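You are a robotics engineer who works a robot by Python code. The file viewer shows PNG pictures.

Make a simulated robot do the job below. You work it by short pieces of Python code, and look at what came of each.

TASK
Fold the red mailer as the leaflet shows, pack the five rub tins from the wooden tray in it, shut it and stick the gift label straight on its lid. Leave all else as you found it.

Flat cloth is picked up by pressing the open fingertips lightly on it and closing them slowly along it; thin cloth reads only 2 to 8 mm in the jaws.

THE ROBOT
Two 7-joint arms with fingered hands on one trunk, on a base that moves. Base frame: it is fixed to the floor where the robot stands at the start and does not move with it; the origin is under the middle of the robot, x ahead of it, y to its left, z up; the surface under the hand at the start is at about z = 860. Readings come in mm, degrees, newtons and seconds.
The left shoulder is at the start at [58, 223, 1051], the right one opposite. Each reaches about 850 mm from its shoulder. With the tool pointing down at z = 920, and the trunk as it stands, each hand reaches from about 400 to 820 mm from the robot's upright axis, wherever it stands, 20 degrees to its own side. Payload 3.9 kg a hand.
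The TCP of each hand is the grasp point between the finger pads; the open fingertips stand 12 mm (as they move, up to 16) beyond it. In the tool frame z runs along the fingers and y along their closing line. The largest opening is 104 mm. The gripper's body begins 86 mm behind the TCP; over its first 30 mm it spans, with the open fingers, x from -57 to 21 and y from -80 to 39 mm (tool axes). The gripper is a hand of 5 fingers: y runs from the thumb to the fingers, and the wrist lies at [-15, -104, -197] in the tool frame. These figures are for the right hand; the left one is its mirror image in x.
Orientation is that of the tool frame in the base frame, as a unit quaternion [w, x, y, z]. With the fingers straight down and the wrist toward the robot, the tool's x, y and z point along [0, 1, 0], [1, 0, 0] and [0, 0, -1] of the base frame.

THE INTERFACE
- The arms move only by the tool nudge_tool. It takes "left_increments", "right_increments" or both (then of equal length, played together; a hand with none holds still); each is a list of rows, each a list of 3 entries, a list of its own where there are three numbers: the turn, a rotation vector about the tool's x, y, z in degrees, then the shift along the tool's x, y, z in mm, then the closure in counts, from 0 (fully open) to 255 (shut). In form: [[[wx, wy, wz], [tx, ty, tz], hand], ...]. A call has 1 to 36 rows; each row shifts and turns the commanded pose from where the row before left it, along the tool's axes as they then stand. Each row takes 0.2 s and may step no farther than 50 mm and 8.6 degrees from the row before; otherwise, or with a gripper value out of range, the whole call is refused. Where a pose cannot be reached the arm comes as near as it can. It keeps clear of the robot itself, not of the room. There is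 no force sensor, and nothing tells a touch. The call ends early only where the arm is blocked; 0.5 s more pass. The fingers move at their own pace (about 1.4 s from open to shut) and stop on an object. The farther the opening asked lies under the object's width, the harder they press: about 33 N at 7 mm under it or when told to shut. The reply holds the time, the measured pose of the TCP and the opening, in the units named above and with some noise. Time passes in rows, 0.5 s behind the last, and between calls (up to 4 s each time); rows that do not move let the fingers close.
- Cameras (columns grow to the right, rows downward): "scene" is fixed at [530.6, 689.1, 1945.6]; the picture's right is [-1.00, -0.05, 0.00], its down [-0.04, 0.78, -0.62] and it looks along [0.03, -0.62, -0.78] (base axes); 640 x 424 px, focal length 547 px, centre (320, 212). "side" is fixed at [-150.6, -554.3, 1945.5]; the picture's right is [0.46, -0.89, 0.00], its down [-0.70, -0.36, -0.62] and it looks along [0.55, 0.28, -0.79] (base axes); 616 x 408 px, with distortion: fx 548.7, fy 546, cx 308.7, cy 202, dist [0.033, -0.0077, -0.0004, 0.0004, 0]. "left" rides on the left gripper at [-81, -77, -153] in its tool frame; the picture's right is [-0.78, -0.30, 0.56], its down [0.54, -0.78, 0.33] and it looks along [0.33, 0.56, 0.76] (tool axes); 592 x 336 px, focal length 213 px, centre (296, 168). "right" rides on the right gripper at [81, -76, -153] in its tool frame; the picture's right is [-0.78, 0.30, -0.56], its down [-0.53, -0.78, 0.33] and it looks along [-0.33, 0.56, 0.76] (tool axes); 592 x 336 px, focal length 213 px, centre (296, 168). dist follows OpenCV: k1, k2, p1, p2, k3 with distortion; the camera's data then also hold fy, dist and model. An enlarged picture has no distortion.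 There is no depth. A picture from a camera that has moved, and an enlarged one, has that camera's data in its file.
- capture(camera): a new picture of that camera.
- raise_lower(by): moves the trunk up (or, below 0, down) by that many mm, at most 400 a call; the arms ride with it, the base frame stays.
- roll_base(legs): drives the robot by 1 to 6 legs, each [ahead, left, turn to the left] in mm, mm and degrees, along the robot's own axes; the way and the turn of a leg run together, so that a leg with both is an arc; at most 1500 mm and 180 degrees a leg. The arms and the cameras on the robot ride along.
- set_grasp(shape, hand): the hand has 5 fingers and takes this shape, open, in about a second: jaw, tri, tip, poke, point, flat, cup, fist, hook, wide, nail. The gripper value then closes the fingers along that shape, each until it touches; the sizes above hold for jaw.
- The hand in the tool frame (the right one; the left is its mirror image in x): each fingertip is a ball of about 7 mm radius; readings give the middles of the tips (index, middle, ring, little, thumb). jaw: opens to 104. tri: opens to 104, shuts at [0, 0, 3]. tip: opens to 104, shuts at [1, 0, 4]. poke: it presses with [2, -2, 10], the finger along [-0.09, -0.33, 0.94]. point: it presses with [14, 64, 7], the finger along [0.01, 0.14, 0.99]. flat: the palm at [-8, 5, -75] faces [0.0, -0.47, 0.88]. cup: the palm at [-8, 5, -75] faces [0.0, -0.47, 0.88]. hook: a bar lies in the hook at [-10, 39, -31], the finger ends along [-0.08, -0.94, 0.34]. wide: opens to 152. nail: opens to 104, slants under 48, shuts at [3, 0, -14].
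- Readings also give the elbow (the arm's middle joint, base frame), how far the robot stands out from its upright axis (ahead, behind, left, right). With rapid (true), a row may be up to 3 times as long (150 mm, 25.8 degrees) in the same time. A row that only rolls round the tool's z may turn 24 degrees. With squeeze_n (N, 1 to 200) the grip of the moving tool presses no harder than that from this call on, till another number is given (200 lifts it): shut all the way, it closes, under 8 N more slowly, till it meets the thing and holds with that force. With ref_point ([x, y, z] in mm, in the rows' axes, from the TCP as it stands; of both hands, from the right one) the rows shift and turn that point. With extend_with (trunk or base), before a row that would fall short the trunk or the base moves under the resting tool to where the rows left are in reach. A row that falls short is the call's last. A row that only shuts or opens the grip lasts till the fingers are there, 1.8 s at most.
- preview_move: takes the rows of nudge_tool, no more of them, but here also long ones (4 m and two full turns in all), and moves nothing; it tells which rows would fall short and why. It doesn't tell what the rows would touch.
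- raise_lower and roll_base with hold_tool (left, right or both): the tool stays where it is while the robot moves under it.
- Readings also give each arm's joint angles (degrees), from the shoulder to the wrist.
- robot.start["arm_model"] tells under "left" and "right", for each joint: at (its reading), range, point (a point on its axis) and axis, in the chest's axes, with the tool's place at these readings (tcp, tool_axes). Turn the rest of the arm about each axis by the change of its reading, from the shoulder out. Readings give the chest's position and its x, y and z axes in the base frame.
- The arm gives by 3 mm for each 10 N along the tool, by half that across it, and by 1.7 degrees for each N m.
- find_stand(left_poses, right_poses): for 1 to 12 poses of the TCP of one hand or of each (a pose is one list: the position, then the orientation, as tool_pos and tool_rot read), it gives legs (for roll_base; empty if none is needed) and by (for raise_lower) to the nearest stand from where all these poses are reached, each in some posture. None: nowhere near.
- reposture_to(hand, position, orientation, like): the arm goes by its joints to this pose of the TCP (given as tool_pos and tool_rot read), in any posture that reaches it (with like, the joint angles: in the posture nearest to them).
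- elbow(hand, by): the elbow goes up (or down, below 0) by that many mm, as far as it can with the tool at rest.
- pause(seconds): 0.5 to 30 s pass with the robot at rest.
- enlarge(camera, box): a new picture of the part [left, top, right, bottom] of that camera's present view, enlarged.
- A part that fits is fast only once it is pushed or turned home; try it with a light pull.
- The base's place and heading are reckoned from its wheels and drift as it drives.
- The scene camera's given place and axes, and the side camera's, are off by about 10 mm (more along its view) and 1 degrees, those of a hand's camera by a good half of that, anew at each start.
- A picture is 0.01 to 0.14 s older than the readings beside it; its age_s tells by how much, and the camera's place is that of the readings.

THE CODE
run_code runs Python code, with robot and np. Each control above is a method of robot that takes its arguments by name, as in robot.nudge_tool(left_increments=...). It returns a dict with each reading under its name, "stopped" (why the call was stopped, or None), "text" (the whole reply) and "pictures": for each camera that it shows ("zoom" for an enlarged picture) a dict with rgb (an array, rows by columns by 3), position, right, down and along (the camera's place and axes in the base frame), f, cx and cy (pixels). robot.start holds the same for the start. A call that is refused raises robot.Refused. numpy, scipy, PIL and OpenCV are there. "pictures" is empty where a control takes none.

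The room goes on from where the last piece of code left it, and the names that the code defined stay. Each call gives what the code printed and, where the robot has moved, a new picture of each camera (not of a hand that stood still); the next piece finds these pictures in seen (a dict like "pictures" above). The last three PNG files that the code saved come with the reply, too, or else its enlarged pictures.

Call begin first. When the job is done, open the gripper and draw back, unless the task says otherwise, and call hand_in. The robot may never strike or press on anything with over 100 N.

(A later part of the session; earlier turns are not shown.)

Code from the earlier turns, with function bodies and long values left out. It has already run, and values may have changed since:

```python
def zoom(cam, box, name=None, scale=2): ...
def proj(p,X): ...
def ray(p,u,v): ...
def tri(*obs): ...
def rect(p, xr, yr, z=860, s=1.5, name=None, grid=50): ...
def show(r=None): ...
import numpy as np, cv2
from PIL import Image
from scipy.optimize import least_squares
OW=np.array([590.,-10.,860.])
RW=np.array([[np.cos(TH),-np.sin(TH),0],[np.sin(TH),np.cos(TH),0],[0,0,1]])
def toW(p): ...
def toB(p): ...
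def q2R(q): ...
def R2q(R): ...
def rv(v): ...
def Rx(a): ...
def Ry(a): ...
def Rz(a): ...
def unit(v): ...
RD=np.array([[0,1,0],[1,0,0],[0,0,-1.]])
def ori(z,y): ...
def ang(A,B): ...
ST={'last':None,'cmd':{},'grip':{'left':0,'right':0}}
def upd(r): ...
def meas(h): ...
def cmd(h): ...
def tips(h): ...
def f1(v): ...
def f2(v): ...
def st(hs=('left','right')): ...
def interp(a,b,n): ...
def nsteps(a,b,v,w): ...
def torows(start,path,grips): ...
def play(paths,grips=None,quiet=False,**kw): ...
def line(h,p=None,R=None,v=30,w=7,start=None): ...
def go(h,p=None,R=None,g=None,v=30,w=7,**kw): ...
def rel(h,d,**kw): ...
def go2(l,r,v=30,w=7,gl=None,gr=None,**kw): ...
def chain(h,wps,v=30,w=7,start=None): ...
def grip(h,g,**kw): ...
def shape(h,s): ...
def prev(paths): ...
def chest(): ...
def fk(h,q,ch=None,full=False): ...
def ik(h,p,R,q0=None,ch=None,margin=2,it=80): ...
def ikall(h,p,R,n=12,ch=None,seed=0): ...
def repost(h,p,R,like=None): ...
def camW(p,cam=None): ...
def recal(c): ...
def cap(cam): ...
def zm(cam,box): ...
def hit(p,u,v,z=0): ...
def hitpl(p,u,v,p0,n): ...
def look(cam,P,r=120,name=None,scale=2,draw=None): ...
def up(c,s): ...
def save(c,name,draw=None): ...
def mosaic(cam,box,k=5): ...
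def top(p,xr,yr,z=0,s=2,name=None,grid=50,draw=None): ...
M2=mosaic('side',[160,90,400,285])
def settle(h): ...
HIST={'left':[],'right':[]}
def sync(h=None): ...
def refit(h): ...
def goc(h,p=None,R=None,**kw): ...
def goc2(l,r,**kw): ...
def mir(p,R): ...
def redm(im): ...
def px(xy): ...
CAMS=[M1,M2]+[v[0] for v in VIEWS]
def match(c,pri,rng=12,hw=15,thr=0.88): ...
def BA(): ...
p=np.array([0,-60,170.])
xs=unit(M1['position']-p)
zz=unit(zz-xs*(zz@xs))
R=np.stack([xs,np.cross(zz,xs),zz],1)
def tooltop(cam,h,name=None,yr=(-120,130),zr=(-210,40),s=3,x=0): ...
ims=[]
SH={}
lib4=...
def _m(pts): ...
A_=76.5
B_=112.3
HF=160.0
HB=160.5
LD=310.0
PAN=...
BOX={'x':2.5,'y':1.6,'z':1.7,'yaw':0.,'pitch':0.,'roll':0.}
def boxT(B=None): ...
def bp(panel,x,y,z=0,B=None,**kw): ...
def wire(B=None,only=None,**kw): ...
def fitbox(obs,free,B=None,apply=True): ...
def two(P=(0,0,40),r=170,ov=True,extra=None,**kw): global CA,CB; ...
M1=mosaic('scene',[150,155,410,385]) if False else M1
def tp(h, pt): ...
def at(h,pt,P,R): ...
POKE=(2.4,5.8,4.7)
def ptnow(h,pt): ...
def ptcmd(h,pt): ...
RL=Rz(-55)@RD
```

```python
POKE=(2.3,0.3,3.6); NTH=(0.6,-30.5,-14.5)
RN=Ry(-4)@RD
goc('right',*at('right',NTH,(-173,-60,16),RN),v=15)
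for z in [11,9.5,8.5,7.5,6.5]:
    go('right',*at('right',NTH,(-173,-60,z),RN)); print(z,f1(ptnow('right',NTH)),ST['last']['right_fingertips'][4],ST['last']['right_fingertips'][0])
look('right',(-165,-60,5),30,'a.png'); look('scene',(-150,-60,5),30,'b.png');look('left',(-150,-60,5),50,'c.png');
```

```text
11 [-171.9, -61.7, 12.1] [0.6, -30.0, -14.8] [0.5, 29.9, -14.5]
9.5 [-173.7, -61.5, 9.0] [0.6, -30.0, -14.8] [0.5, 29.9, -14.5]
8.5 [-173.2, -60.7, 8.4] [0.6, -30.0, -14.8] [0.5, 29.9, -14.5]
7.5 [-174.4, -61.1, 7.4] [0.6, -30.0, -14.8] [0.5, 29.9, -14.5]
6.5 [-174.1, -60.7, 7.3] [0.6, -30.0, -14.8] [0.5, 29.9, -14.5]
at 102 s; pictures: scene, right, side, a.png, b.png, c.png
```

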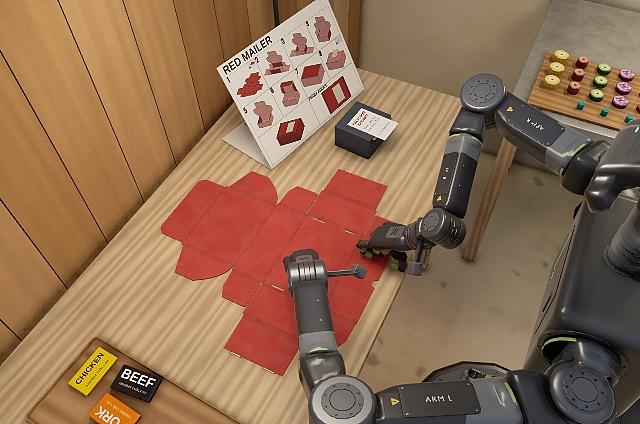

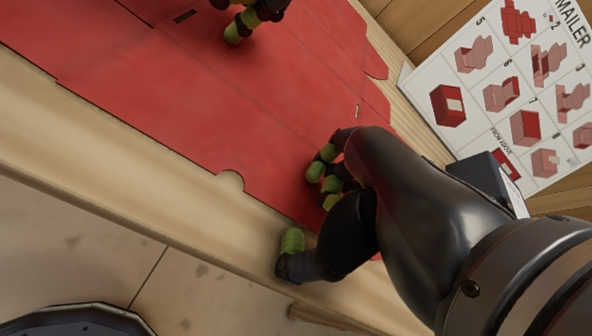

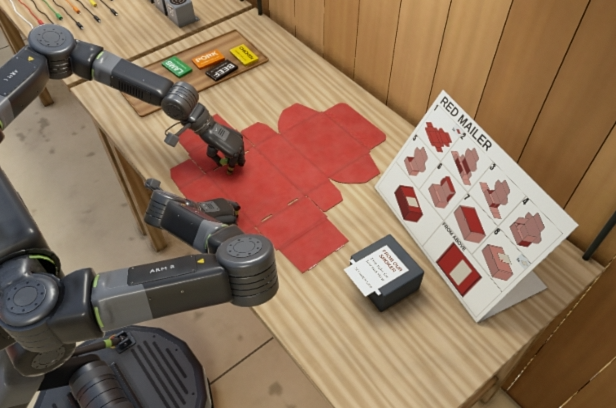

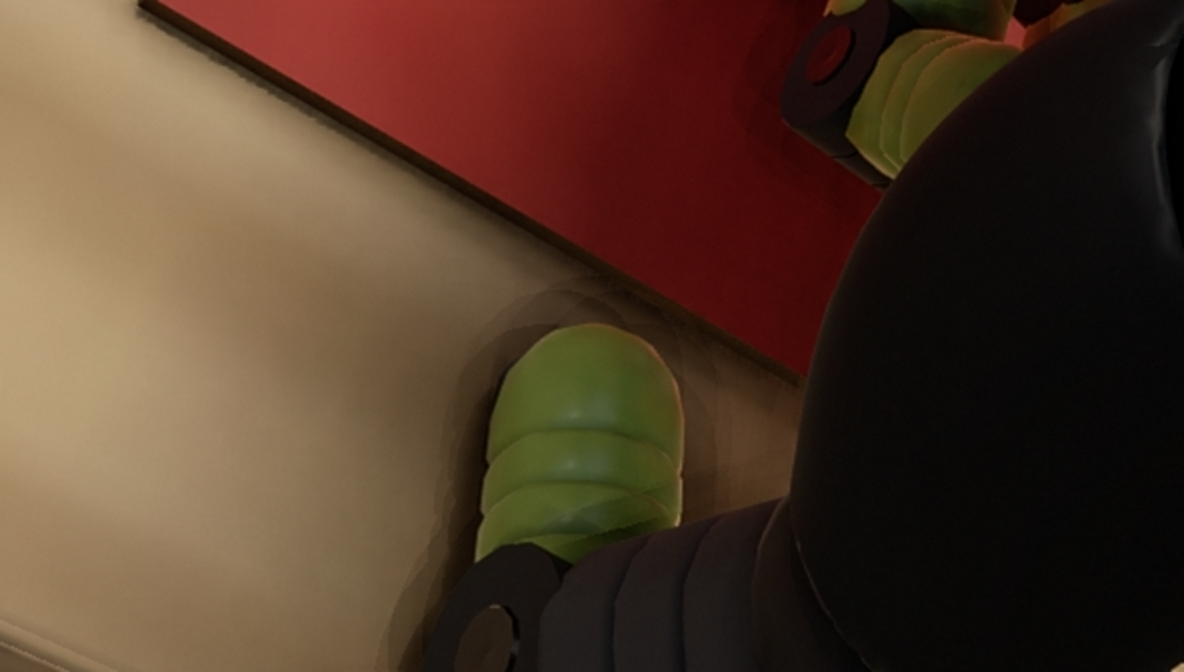

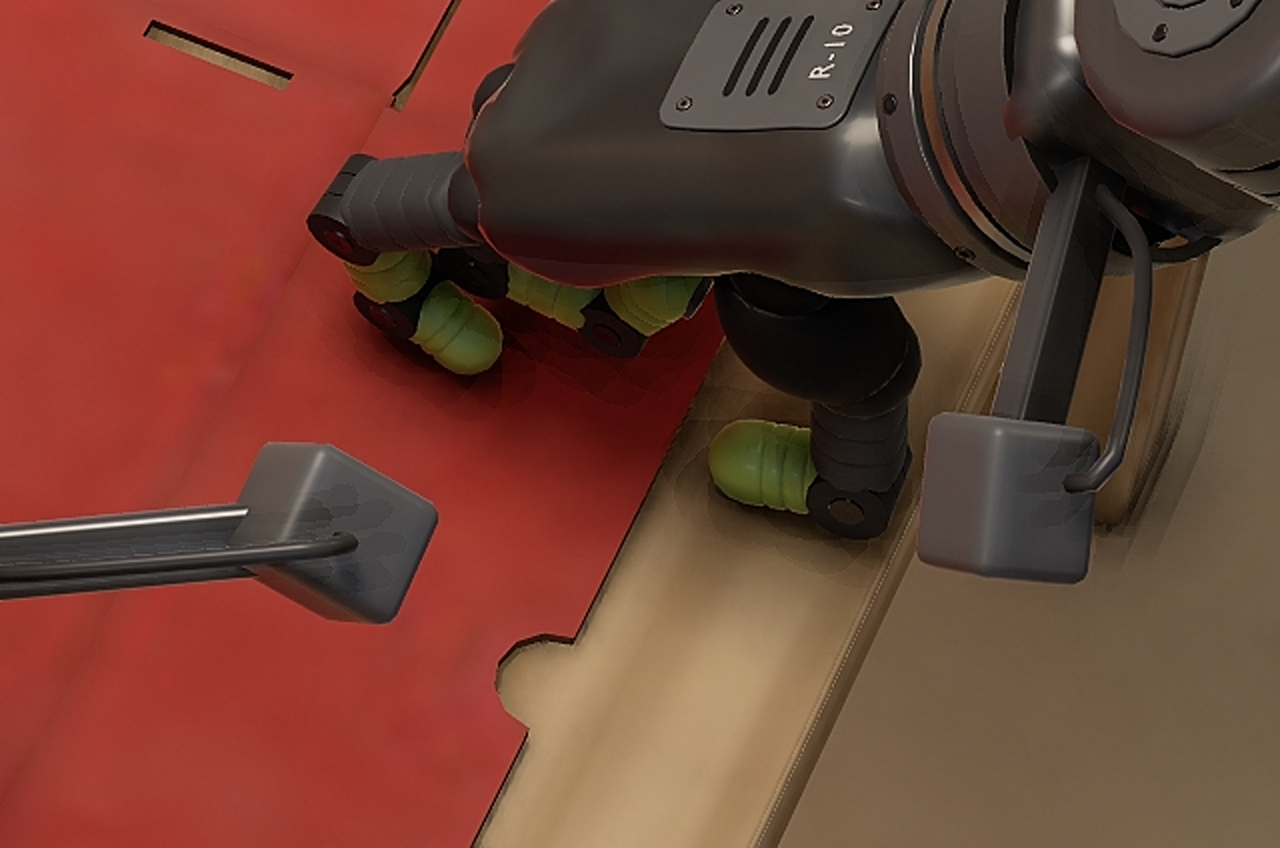

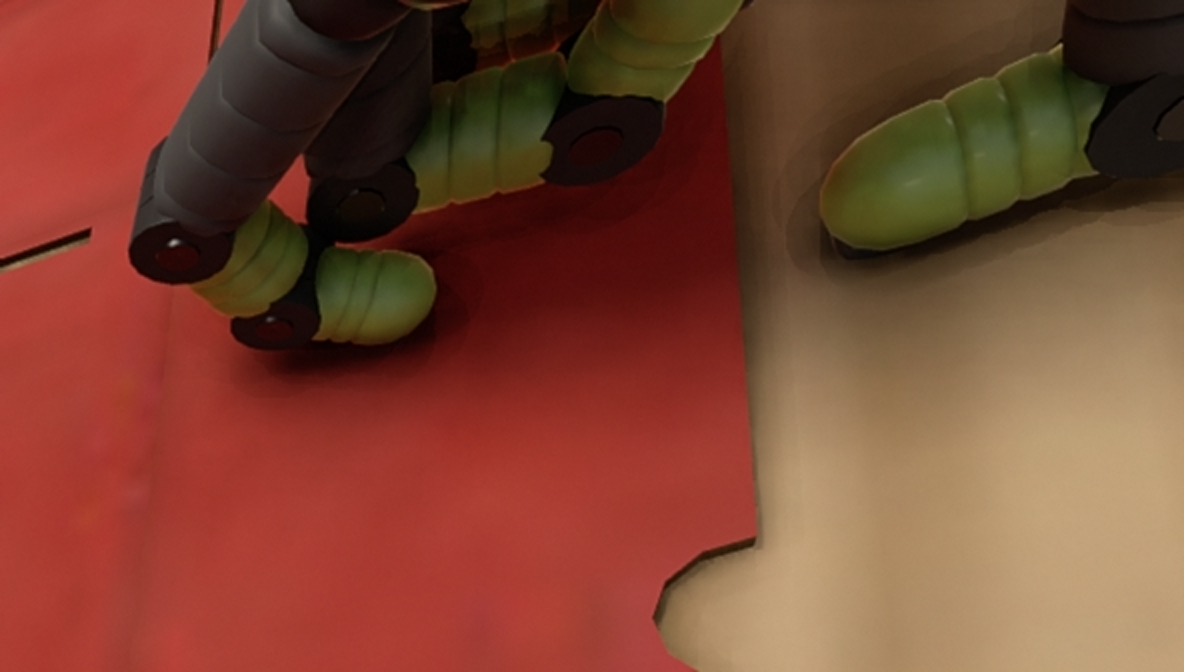

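```python
go('right',*at('right',NTH,(-165,-60,6.5),RN),v=3); print(f1(ptnow('right',NTH)))
go('right',*at('right',NTH,(-159,-60,6.5),RN),v=1.5); print(f1(ptnow('right',NTH)),ST['last']['right_fingertips'][4])
look('left',(-155,-55,5),30,'a.png',draw=wire())
go('right',*at('right',NTH,(-158.5,-60,16),RN),v=1.5); print(f1(ptnow('right',NTH)),ST['last']['right_fingertips'][4])
look('left',(-155,-55,5),30,'b.png',draw=wire()); look('right',(-155,-20,5),60,'c.png',draw=wire());
```

```text
[-165.8, -59.9, 8.0]
[-160.0, -61.2, 8.0] [0.9, -29.6, -15.0]
[-158.4, -60.4, 14.0] [0.9, -29.6, -15.0]
at 106 s; pictures: scene, right, side, a.png, b.png, c.png
```

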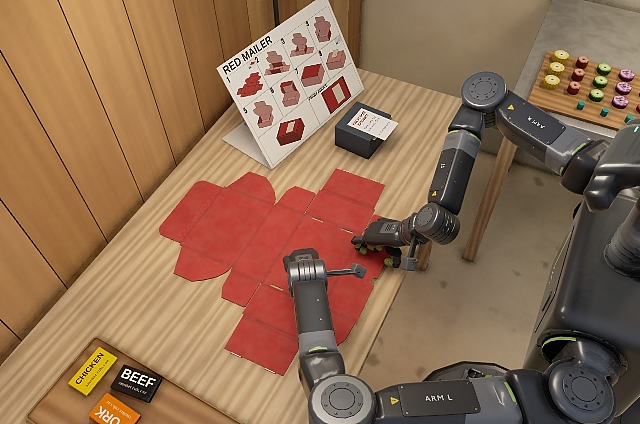

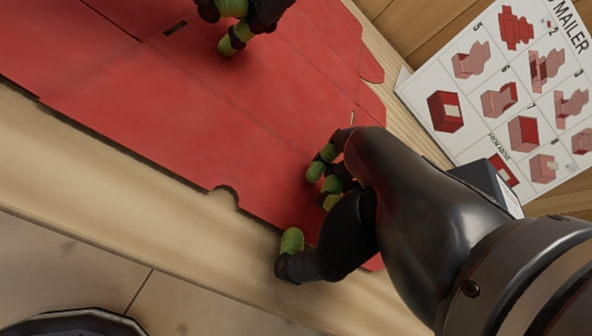

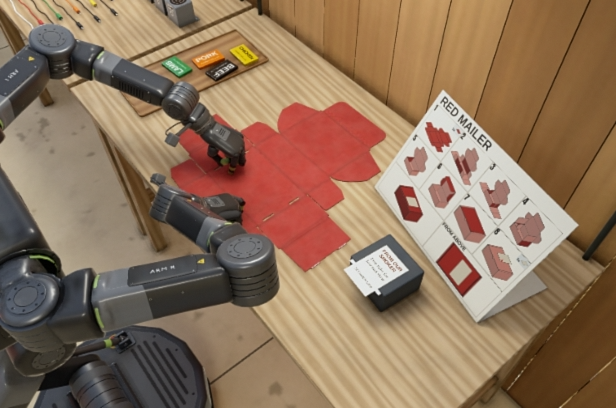

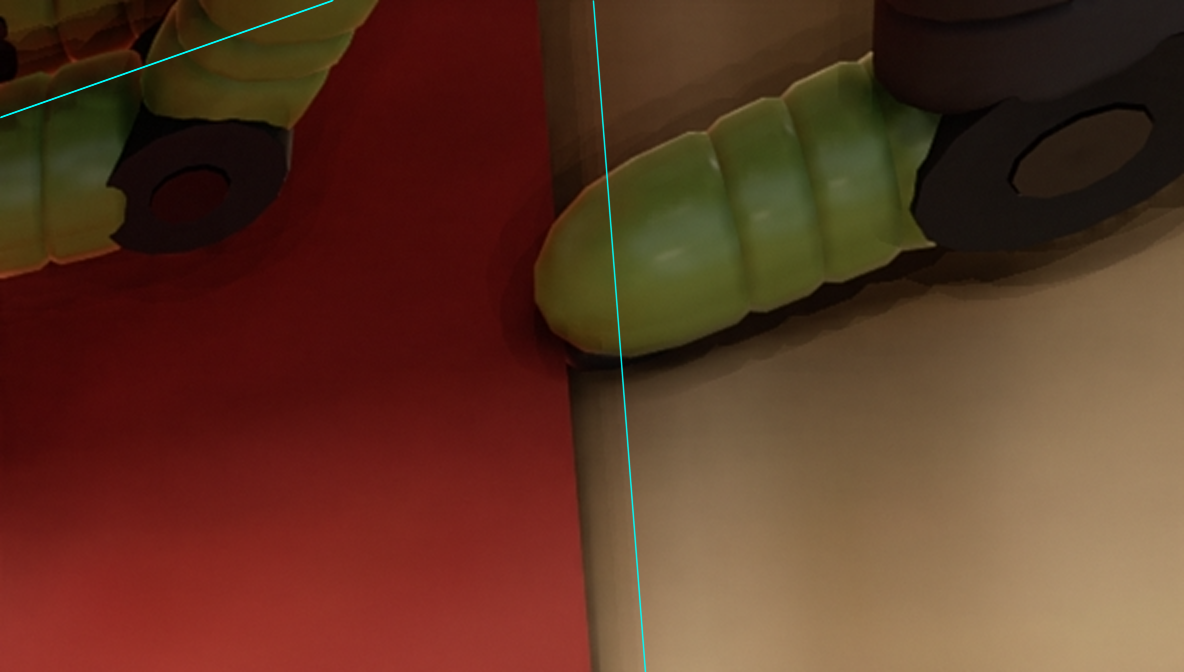

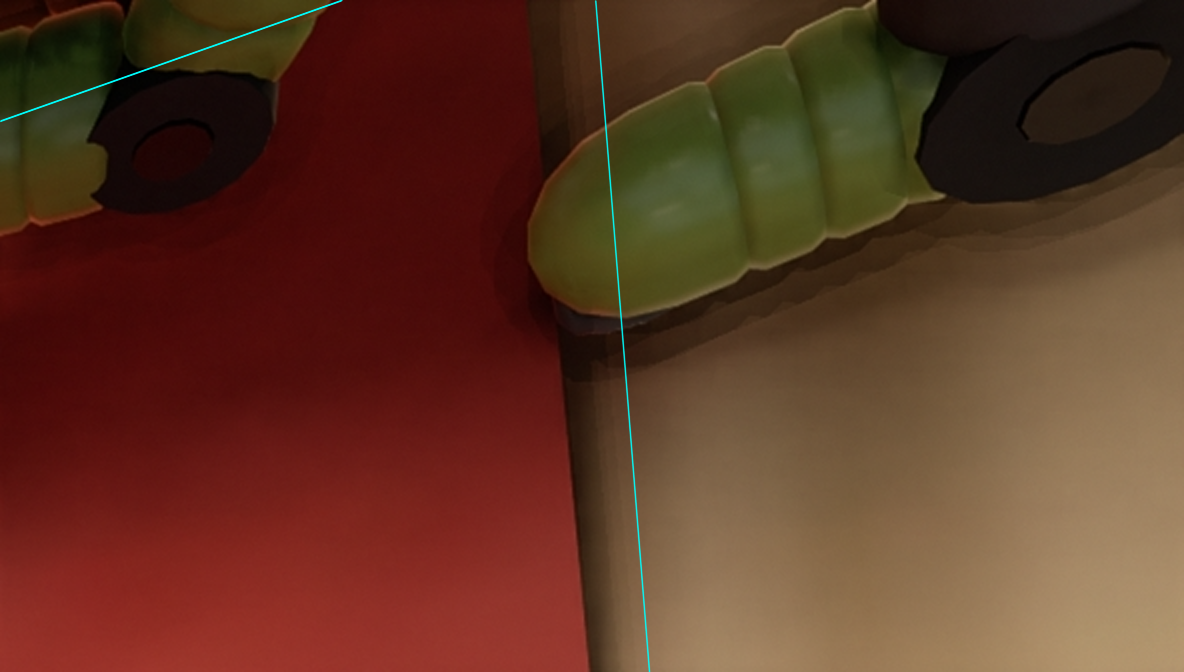

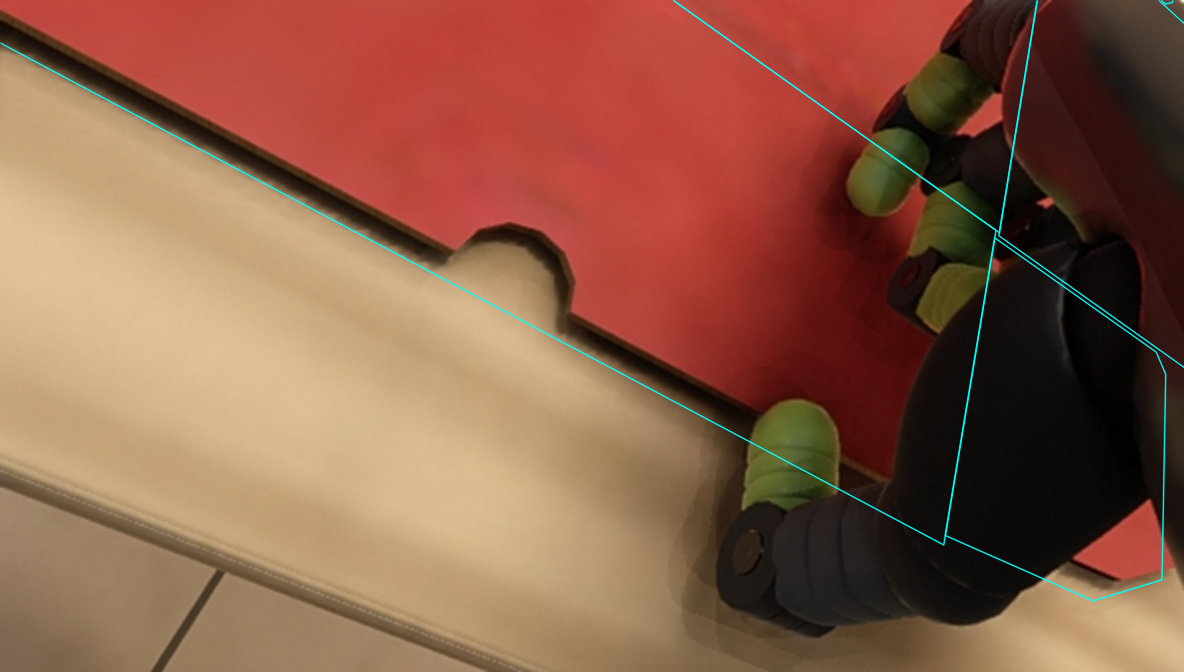

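```python
def arcpose(pose,c,axis,a,k=1.0,pt=None,dr=0):
    """rotate tool point pt about axis through c by a deg; the hand turns by k*a; radius changes by dr"""
    p,R=pose; axis=unit(axis); pt=np.zeros(3) if pt is None else np.asarray(pt,float); X=p+R@pt; d=X-c; al=axis*(d@axis); rad=d-al
    rad=rad*(1+dr/np.linalg.norm(rad)); X1=c+al+rv(axis*a)@rad; R1=rv(axis*a*k)@R
    return X1-R1@pt,R1
NT=np.array(NTH)+[0,5,7]
c=np.array([-70,-60,1.]); s0=cmd('right')
path=[arcpose(s0,c,[0,1,0],a,0.4,NT,dr=-a*0.1) for a in np.arange(2,31,2)]
play({'right':path}); st('right')
two((-60,0,20),150,ov=False); look('right',(-140,-20,30),80,'c.png');
```

```text
right nail p [-111.4, -61.8, 35.7] err [-0.3, -1.2, -1.3] aerr 0.3 z [-0.14, -0.0, -0.99] y [0.99, -0.0, -0.14] w 45.2 q [100, 29, -107, 114, 60, -74, 92] elb [-241, -363, 324]
at 111 s; pictures: scene, right, side, a.png, b.png, c.png
```

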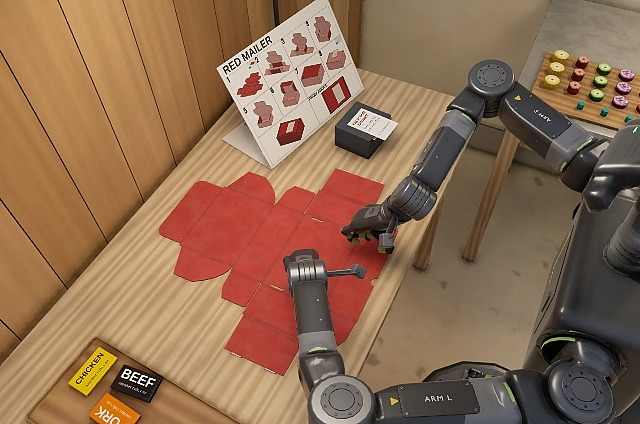

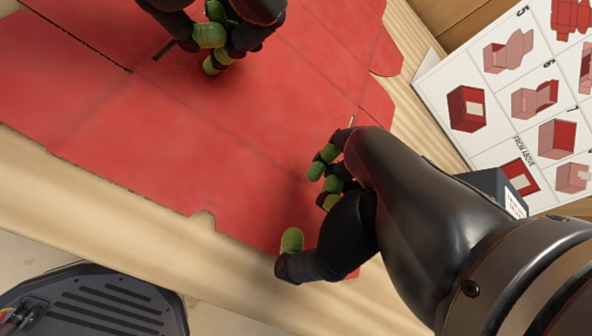

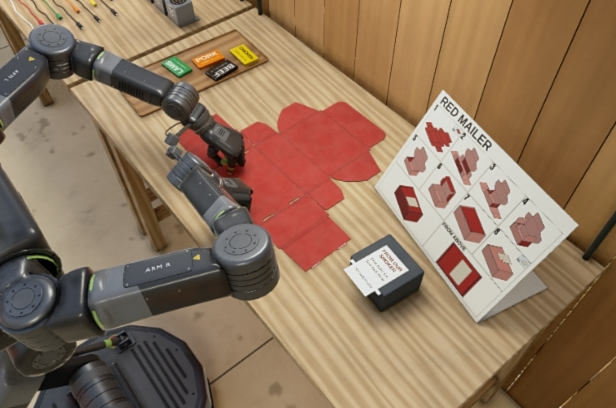

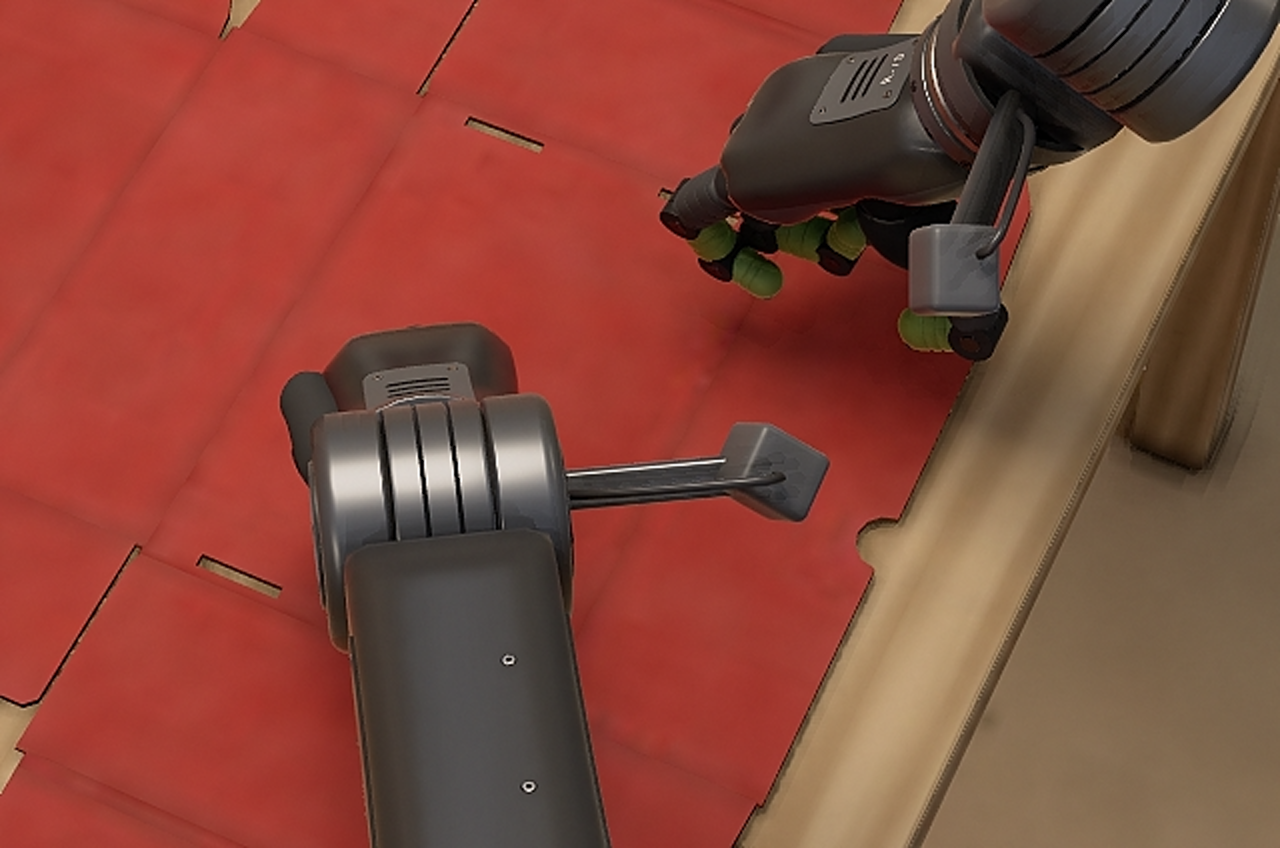

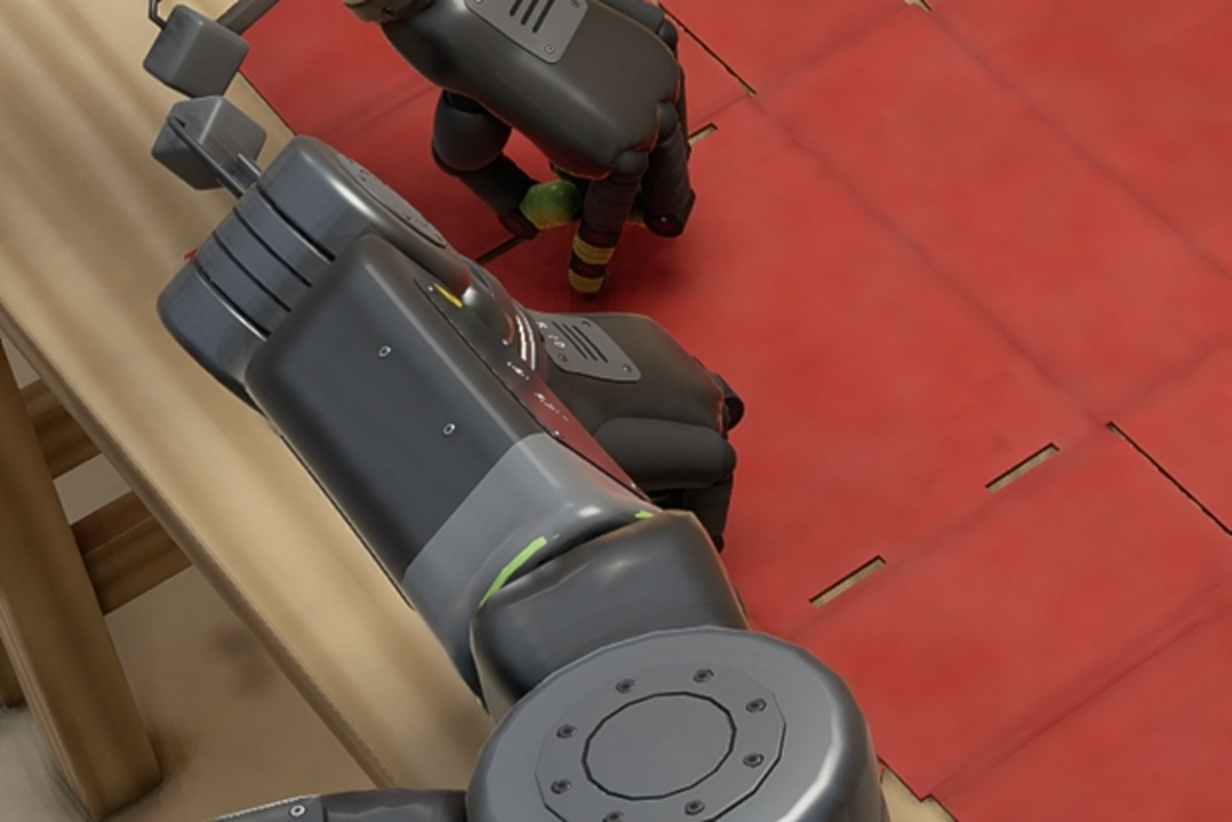

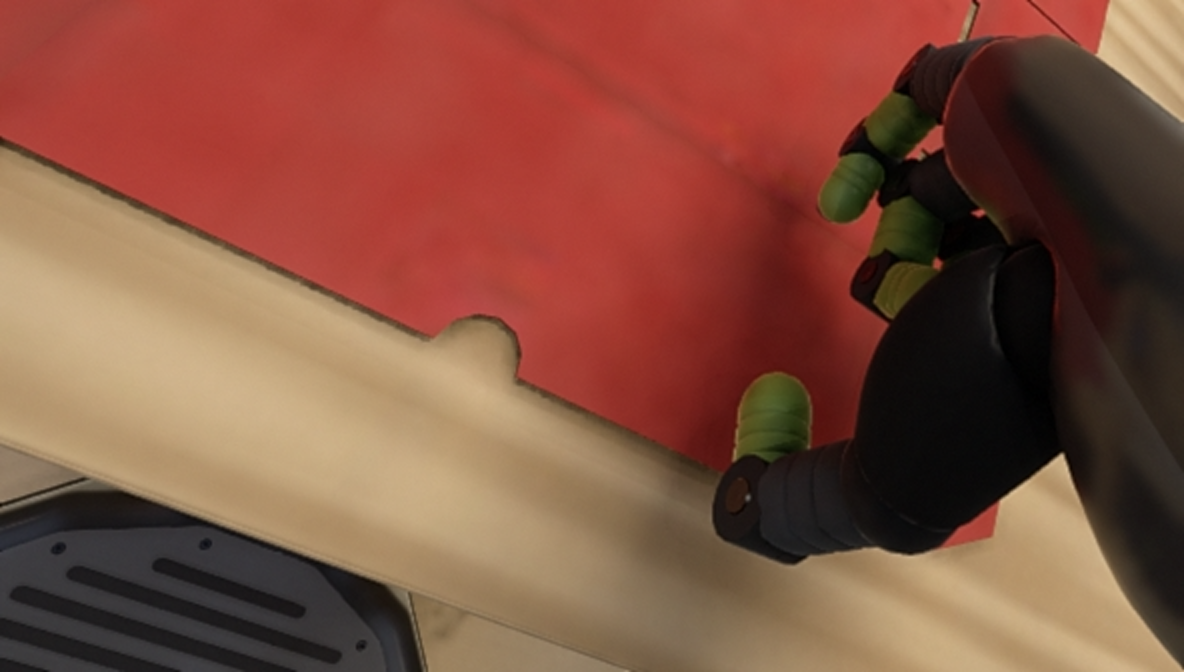

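```python
lib5=r'''
RW0=RW.copy(); OW0=OW.copy()
def camW(p,cam=None):
    c={k:p[k] for k in p if k in('rgb','f','cx','cy','fy','dist')}
    Rw,Ow=(RW0,OW0) if cam in('scene','side') else (RW,OW)
    R=Rw.T@np.stack([p['right'],p['down'],p['along']],1); t=(np.asarray(p['position'],float)-Ow)@Rw
    U,_,Vt=np.linalg.svd(R); R=U@Vt
    c['R0']=R; c['t0']=t; c['cam']=cam
    return recal(c)
def shiftW(dx,dy,dyaw,c=(0,0,0)):
    """true = Rz(dyaw)(p-c)+c+d"""
    global RW,OW
    c=np.array(c,float); Q=Rz(dyaw); t=c-Q@c+np.array([dx,dy,0])
    RW=RW@Q.T; OW=OW-RW@t
    for h in('left','right'):
        p,R=cmd(h); ST['cmd'][h]=(Q@p+t,Q@R); HIST[h]=[((Q@a[0]+t,Q@a[1]),(Q@m[0]+t,Q@m[1])) for a,m in HIST[h]]
'''
open('lib5.py','w').write(lib5); exec(lib5)
go2((cmd('left')[0]+[0,0,100],cmd('left')[1]),(cmd('right')[0]+[0,0,80],cmd('right')[1]))
shape('right','poke')
r=upd(robot.roll_base(legs=[[-100,0,0]])); sync(); print(r['robot x, y, heading'])
goc2((np.array([-130,230,130]),Rz(-15)@RD),(np.array([-130,-230,130]),Rz(15)@RD)); st()
```

```text
[-12.0, 260.7, -23.9]
left poke p [-130.1, 228.9, 128.4] err [-0.0, -0.7, -0.6] aerr 0.2 z [-0.0, -0.0, -1.0] y [0.97, -0.26, -0.0] w 0.0 q [111, 55, -109, 106, 75, -54, 42] elb [-445, 483, 362]
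right poke p [-130.3, -228.9, 129.5] err [-0.2, 0.3, -0.3] aerr 0.3 z [0.0, -0.0, -1.0] y [0.96, 0.27, -0.0] w 0.2 q [105, 56, -102, 106, 73, -57, 41] elb [-443, -482, 343]
at 118 s; pictures: scene, right, left, side
```

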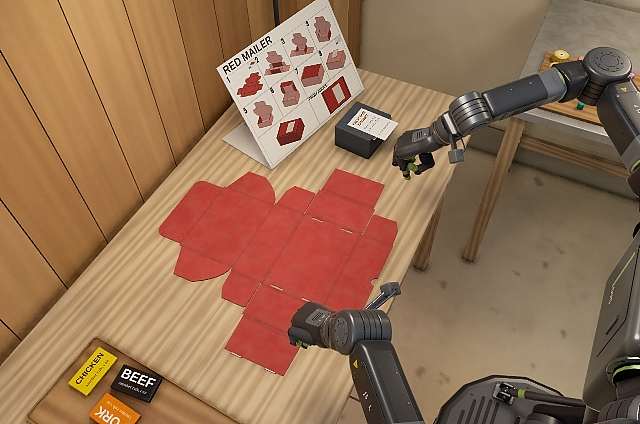

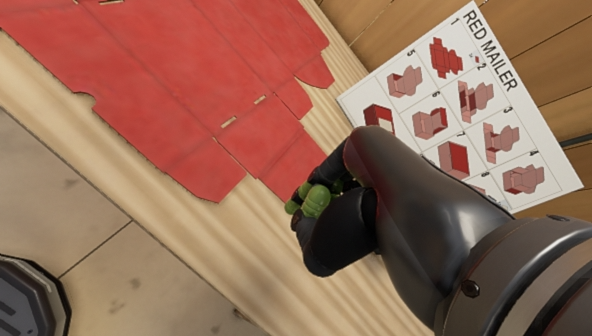

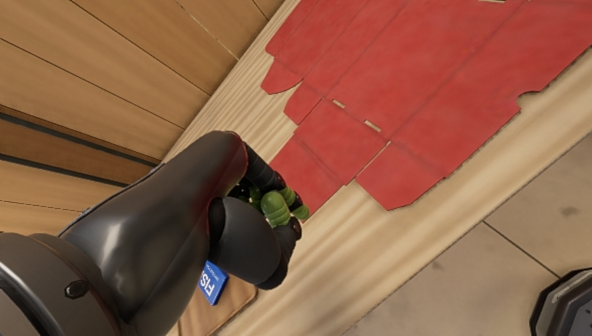

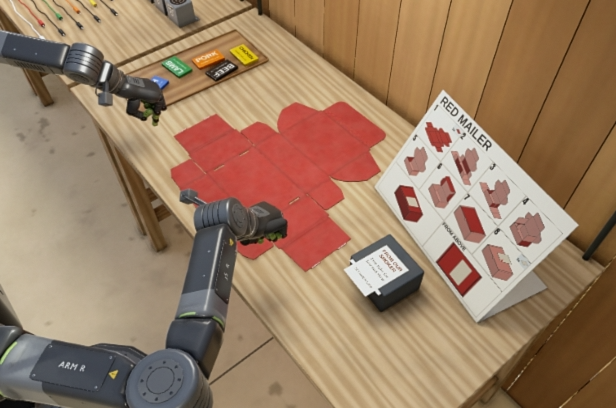

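```python
lib6=r'''
def redm(im):
    im=im.astype(np.float32); r,g,b=im[...,0],im[...,1],im[...,2]
    return np.clip(((r-g)/(r+15)-0.28)/0.2,0,1)*np.clip((r-35)/30,0,1)
def edges(panels=None,step=7):
    E=[]
    for k,(par,hp,ax,pl) in PAN.items():
        if panels and k not in panels: continue
        pl=np.array(pl,float); cen=pl.mean(0)
        for i in range(len(pl)):
            a,b=pl[i],pl[(i+1)%len(pl)]; L=np.linalg.norm(b-a)
            if L<12: continue
            n=np.array([b[1]-a[1],a[0]-b[0]])/L
            if n@(a-cen)<0: n=-n
            for t in np.arange(4,L-3,step): E.append((k,a+(b-a)*t/L,n))
    return E
def edgefit(cams,free,panels=None,rngs=(14,6,3),B=None,apply=True,verbose=True):
    B0=dict(B or BOX); E=edges(panels); RM=[redm(c['rgb']) for c in cams]; x=np.array([B0[k] for k in free],float)
    keys=[e[0] for e in E]; XY=np.array([[*e[1],0] for e in E]); NN=np.array([[*e[2],0] for e in E]); ks=sorted(set(keys)); idx={k:np.array([i for i,kk in enumerate(keys) if kk==k]) for k in ks}
    def pts(x,Q):
        b=dict(B0); b.update(dict(zip(free,x))); T=boxT(b); P=np.zeros_like(Q)
        for k in ks: P[idx[k]]=Q[idx[k]]@T[k][0].T+T[k][1]
        return P
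    for rg in rngs:
        P=pts(x,XY); Pn=pts(x,XY+NN); Pt=pts(x,XY+NN[:,[1,0,2]]*[1,-1,1]); obs=[]
        for c,rm in zip(cams,RM):
            d=(P-c['position'])@c['along']; u=proj(c,P); tt=proj(c,Pt)-u; nn=np.stack([tt[:,1],-tt[:,0]],1); nn/=np.linalg.norm(nn,axis=1)[:,None]+1e-9
            nn*=np.sign(((proj(c,Pn)-u)*nn).sum(1))[:,None]; ppm=c['f']/np.maximum(d,1)
            s=np.arange(-rg-3,rg+4.01,0.25); G=(u[:,None]+nn[:,None]*s[None,:,None]*ppm[:,None,None]-0.5).astype(np.float32)
            V=cv2.remap(rm,G[...,0],G[...,1],cv2.INTER_LINEAR,borderValue=0); Gr=cv2.remap(np.ascontiguousarray(c['rgb']),G[...,0],G[...,1],cv2.INTER_LINEAR).astype(float)
            ii=[];tg=[]
            for i in range(len(P)):
                if d[i]<20: continue
                cr=[j for j in np.nonzero((V[i,:-1]>=.5)&(V[i,1:]<.5))[0] if 10<j<len(s)-16 and V[i,j-10:j-2].min()>.6 and V[i,j+4:j+15].max()<.4 and Gr[i,j+14,1]>70 and Gr[i,j+14,0]>Gr[i,j+14,2]*1.15 and Gr[i,j+14,0]>Gr[i,j+14,1]]
                if cr:
                    j=min(cr,key=lambda j:abs(s[j])); ii.append(i); tg.append(s[j]+0.125)
            ii=np.array(ii,int); obs.append((c,ii,u[ii]+nn[ii]*(np.array(tg)*ppm[ii])[:,None] if len(ii) else np.zeros((0,2)),nn[ii],ppm[ii]))
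        xp=x.copy()
        def res(x):
            P=pts(x,XY); return np.concatenate([((proj(c,P[ii])-t)*n).sum(1)/pp for c,ii,t,n,pp in obs]+[0.02*(x-xp)])
        s_=least_squares(res,x,loss='cauchy',f_scale=max(rg/5,0.5)); x=s_.x
    out=dict(zip(free,[round(float(v),2) for v in x])); r_=s_.fun[:-len(x)]
    if verbose: print(out,'n',[len(o[1]) for o in obs],'med res %.2f'%np.median(np.abs(r_)), {k:sum(int(np.isin(o[1],idx[k]).sum()) for o in obs) for k in ks} if verbose>1 else '')
    if apply: BOX.update(out)
    return out
def fixed(P=(60,0,0),r=300): return [look('scene',P,r,scale=1),look('side',P,r,scale=1)]
'''
open('lib6.py','w').write(lib6); exec(lib6)
cs=fixed()
edgefit(cs[:1],['x','y','yaw'],rngs=(20,10,5,3)); edgefit(cs[1:],['x','y','yaw']); edgefit(cs,['x','y','yaw'])
for h in['left','right']: edgefit([up(cap(h),2)],['x','y','yaw'],apply=False)
save(up(cs[0],2),'a.png',wire())
```

```text
{'x': 5.44, 'y': 1.1, 'yaw': 1.22} n [263] med res 0.42 
{'x': 5.24, 'y': 0.59, 'yaw': 1.07} n [263] med res 0.49 
{'x': 5.37, 'y': 0.95, 'yaw': 1.14} n [262, 263] med res 0.50 
{'x': 3.99, 'y': 0.26, 'yaw': 1.27} n [147] med res 0.74 
{'x': 7.58, 'y': 0.17, 'yaw': 0.97} n [148] med res 0.34
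at 118 s; pictures: a.png
```

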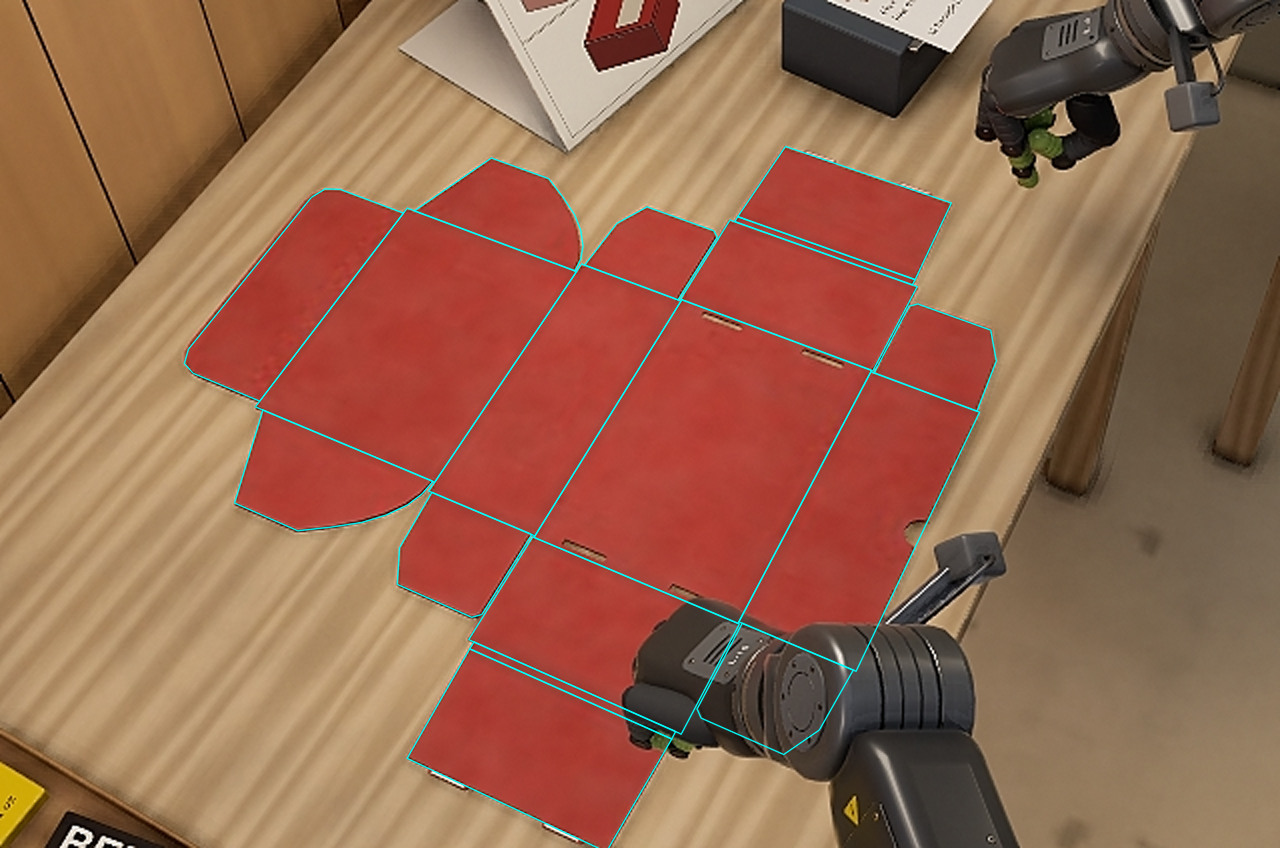

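```python
RLh=Rz(-35)@Ry(-22)@RD; RRh=Rz(35)@Ry(-22)@RD
goc2(at('left',POKE,(10,85,30),RLh),at('right',POKE,(13,-85,30),RRh))
for z in [13,10,8,6.5]:
    go2(at('left',POKE,(10,85,z),RLh),at('right',POKE,(13,-85,z),RRh),v=8); print(z,f1(ptnow('left',POKE)),f1(ptnow('right',POKE)),ST['last']['left_fingertips'][0],ST['last']['right_fingertips'][0])
go2(at('left',POKE,(-30,85,6.5),RLh),at('right',POKE,(-30,-85,6.5),RRh),v=6); print(f1(ptnow('left',POKE)),f1(ptnow('right',POKE)),ST['last']['left_fingertips'][0],ST['last']['right_fingertips'][0])
BOX['x']-=38; cs=fixed(); edgefit(cs,['x','y','yaw'],rngs=(20,10,5,3)); st()
```

```text
13 [8.4, 83.9, 11.2] [13.9, -84.7, 13.3] [-3.2, 0.7, 2.9] [2.7, -0.9, 2.8]
10 [9.2, 85.4, 7.9] [14.9, -84.7, 9.1] [-3.2, 0.7, 2.9] [2.7, -0.9, 2.8]
8 [9.0, 85.5, 7.6] [14.3, -84.7, 8.9] [-2.6, 1.4, 3.2] [2.7, -0.1, 3.3]
6.5 [8.8, 85.5, 7.5] [13.8, -84.6, 9.0] [-2.6, 1.4, 3.2] [1.4, 1.3, 3.1]
[-30.8, 84.5, 8.4] [-29.4, -85.0, 8.9] [-2.6, 1.4, 3.2] [1.6, 2.7, 3.6]
{'x': 2.94, 'y': 0.72, 'yaw': 1.2} n [83, 90] med res 0.40 
left poke p [-30.8, 87.3, 11.6] err [-0.8, -0.5, 1.9] aerr 0.4 z [0.31, -0.22, -0.93] y [0.76, -0.53, 0.38] w 0.0 q [79, 37, -96, 84, 45, -20, 41] elb [-373, 404, 236]
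right poke p [-29.4, -87.9, 12.1] err [0.6, -0.0, 2.4] aerr 0.3 z [0.31, 0.22, -0.93] y [0.76, 0.53, 0.38] w 0.2 q [78, 36, -93, 83, 47, -21, 37] elb [-373, -403, 230]
at 127 s; pictures: scene, right, left, side, 273_zoom.png, 275_zoom.png
```

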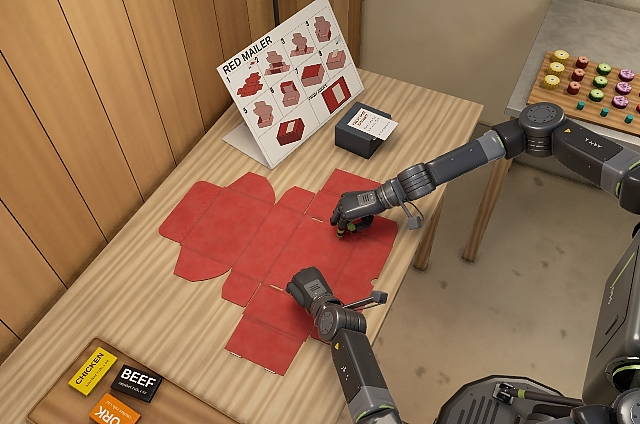

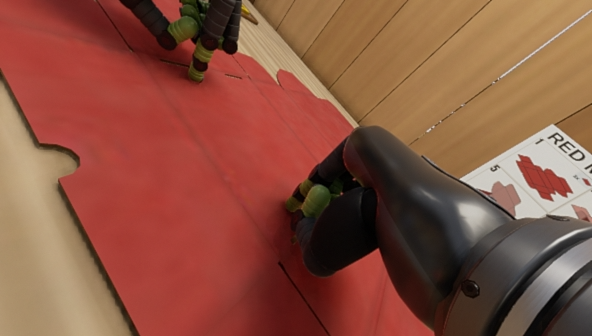

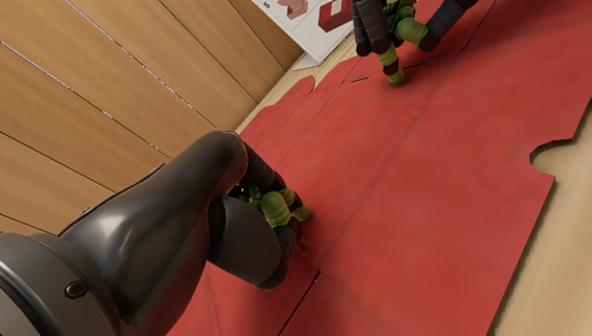

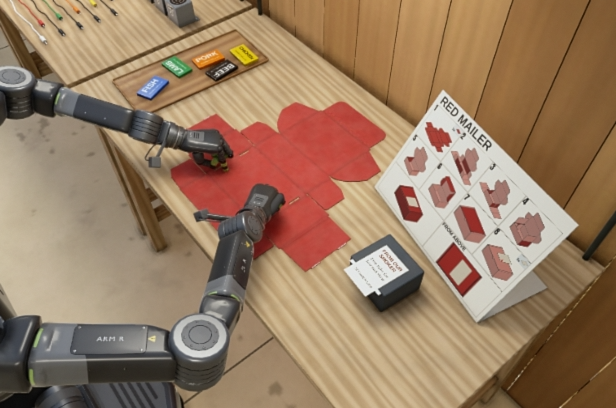

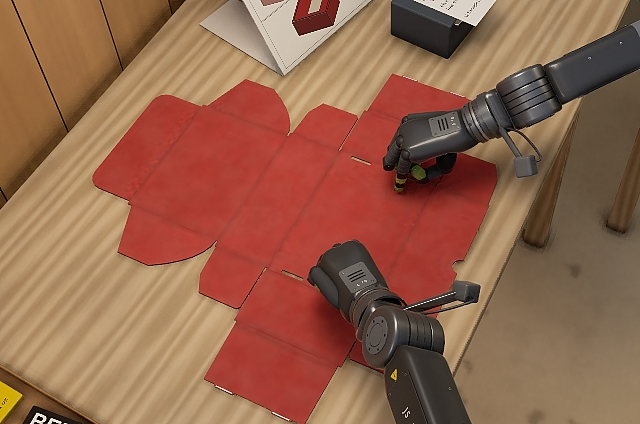

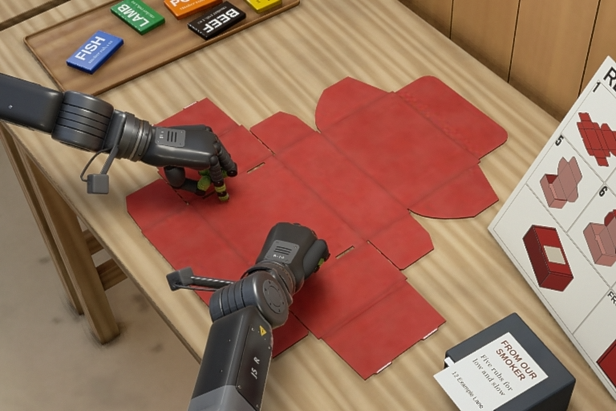

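```python
go2(at('left',POKE,(-30,85,20),RLh),at('right',POKE,(-30,-85,20),RRh),v=8)
RLh=Rz(-35)@Ry(-35)@RD; RRh=Rz(35)@Ry(-35)@RD
goc2(at('left',POKE,(30,85,20),RLh),at('right',POKE,(33,-85,20),RRh))
for z in [10,6,2]:
    go2(at('left',POKE,(30,85,z),RLh),at('right',POKE,(33,-85,z),RRh),v=4); print(z,f1(ptnow('left',POKE)),f1(ptnow('right',POKE)),ST['last']['left_fingertips'][0],ST['last']['right_fingertips'][0])
go2(at('left',POKE,(10,85,2),RLh),at('right',POKE,(10,-85,2),RRh),v=3); print(f1(ptnow('left',POKE)),f1(ptnow('right',POKE)),ST['last']['left_fingertips'][0],ST['last']['right_fingertips'][0])
BOX['x']-=10; cs=fixed(); edgefit(cs,['x','y','yaw'],rngs=(20,10,5,3)); st()
look('left',tips('right')[0],30,'a.png');look('right',tips('left')[0],30,'b.png');
```

```text
10 [28.8, 85.8, 11.3] [34.3, -84.4, 10.9] [-2.3, -0.4, 3.0] [3.3, 0.6, 2.8]
6 [27.2, 84.4, 7.2] [32.1, -85.6, 7.6] [-1.9, 2.5, 3.3] [2.1, 1.2, 4.0]
2 [27.1, 84.5, 6.8] [33.3, -84.0, 6.8] [-1.9, 2.5, 3.3] [2.6, 0.1, 2.3]
[10.9, 84.7, 7.2] [10.8, -84.6, 5.7] [-1.3, 0.7, 3.1] [2.0, 3.1, 4.3]
{'x': 2.81, 'y': 1.13, 'yaw': 1.25} n [240, 250] med res 0.42 
left poke p [10.3, 87.9, 10.0] err [0.9, -0.3, 5.2] aerr 0.7 z [0.48, -0.33, -0.81] y [0.67, -0.47, 0.58] w 0.0 q [65, 34, -79, 74, 33, -8, 37] elb [-385, 389, 172]
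right poke p [10.2, -87.8, 8.4] err [0.8, 0.4, 3.6] aerr 0.5 z [0.47, 0.33, -0.81] y [0.67, 0.46, 0.58] w 0.2 q [65, 34, -78, 73, 37, -8, 33] elb [-384, -388, 174]
at 135 s; pictures: scene, right, left, side, a.png, b.png
```

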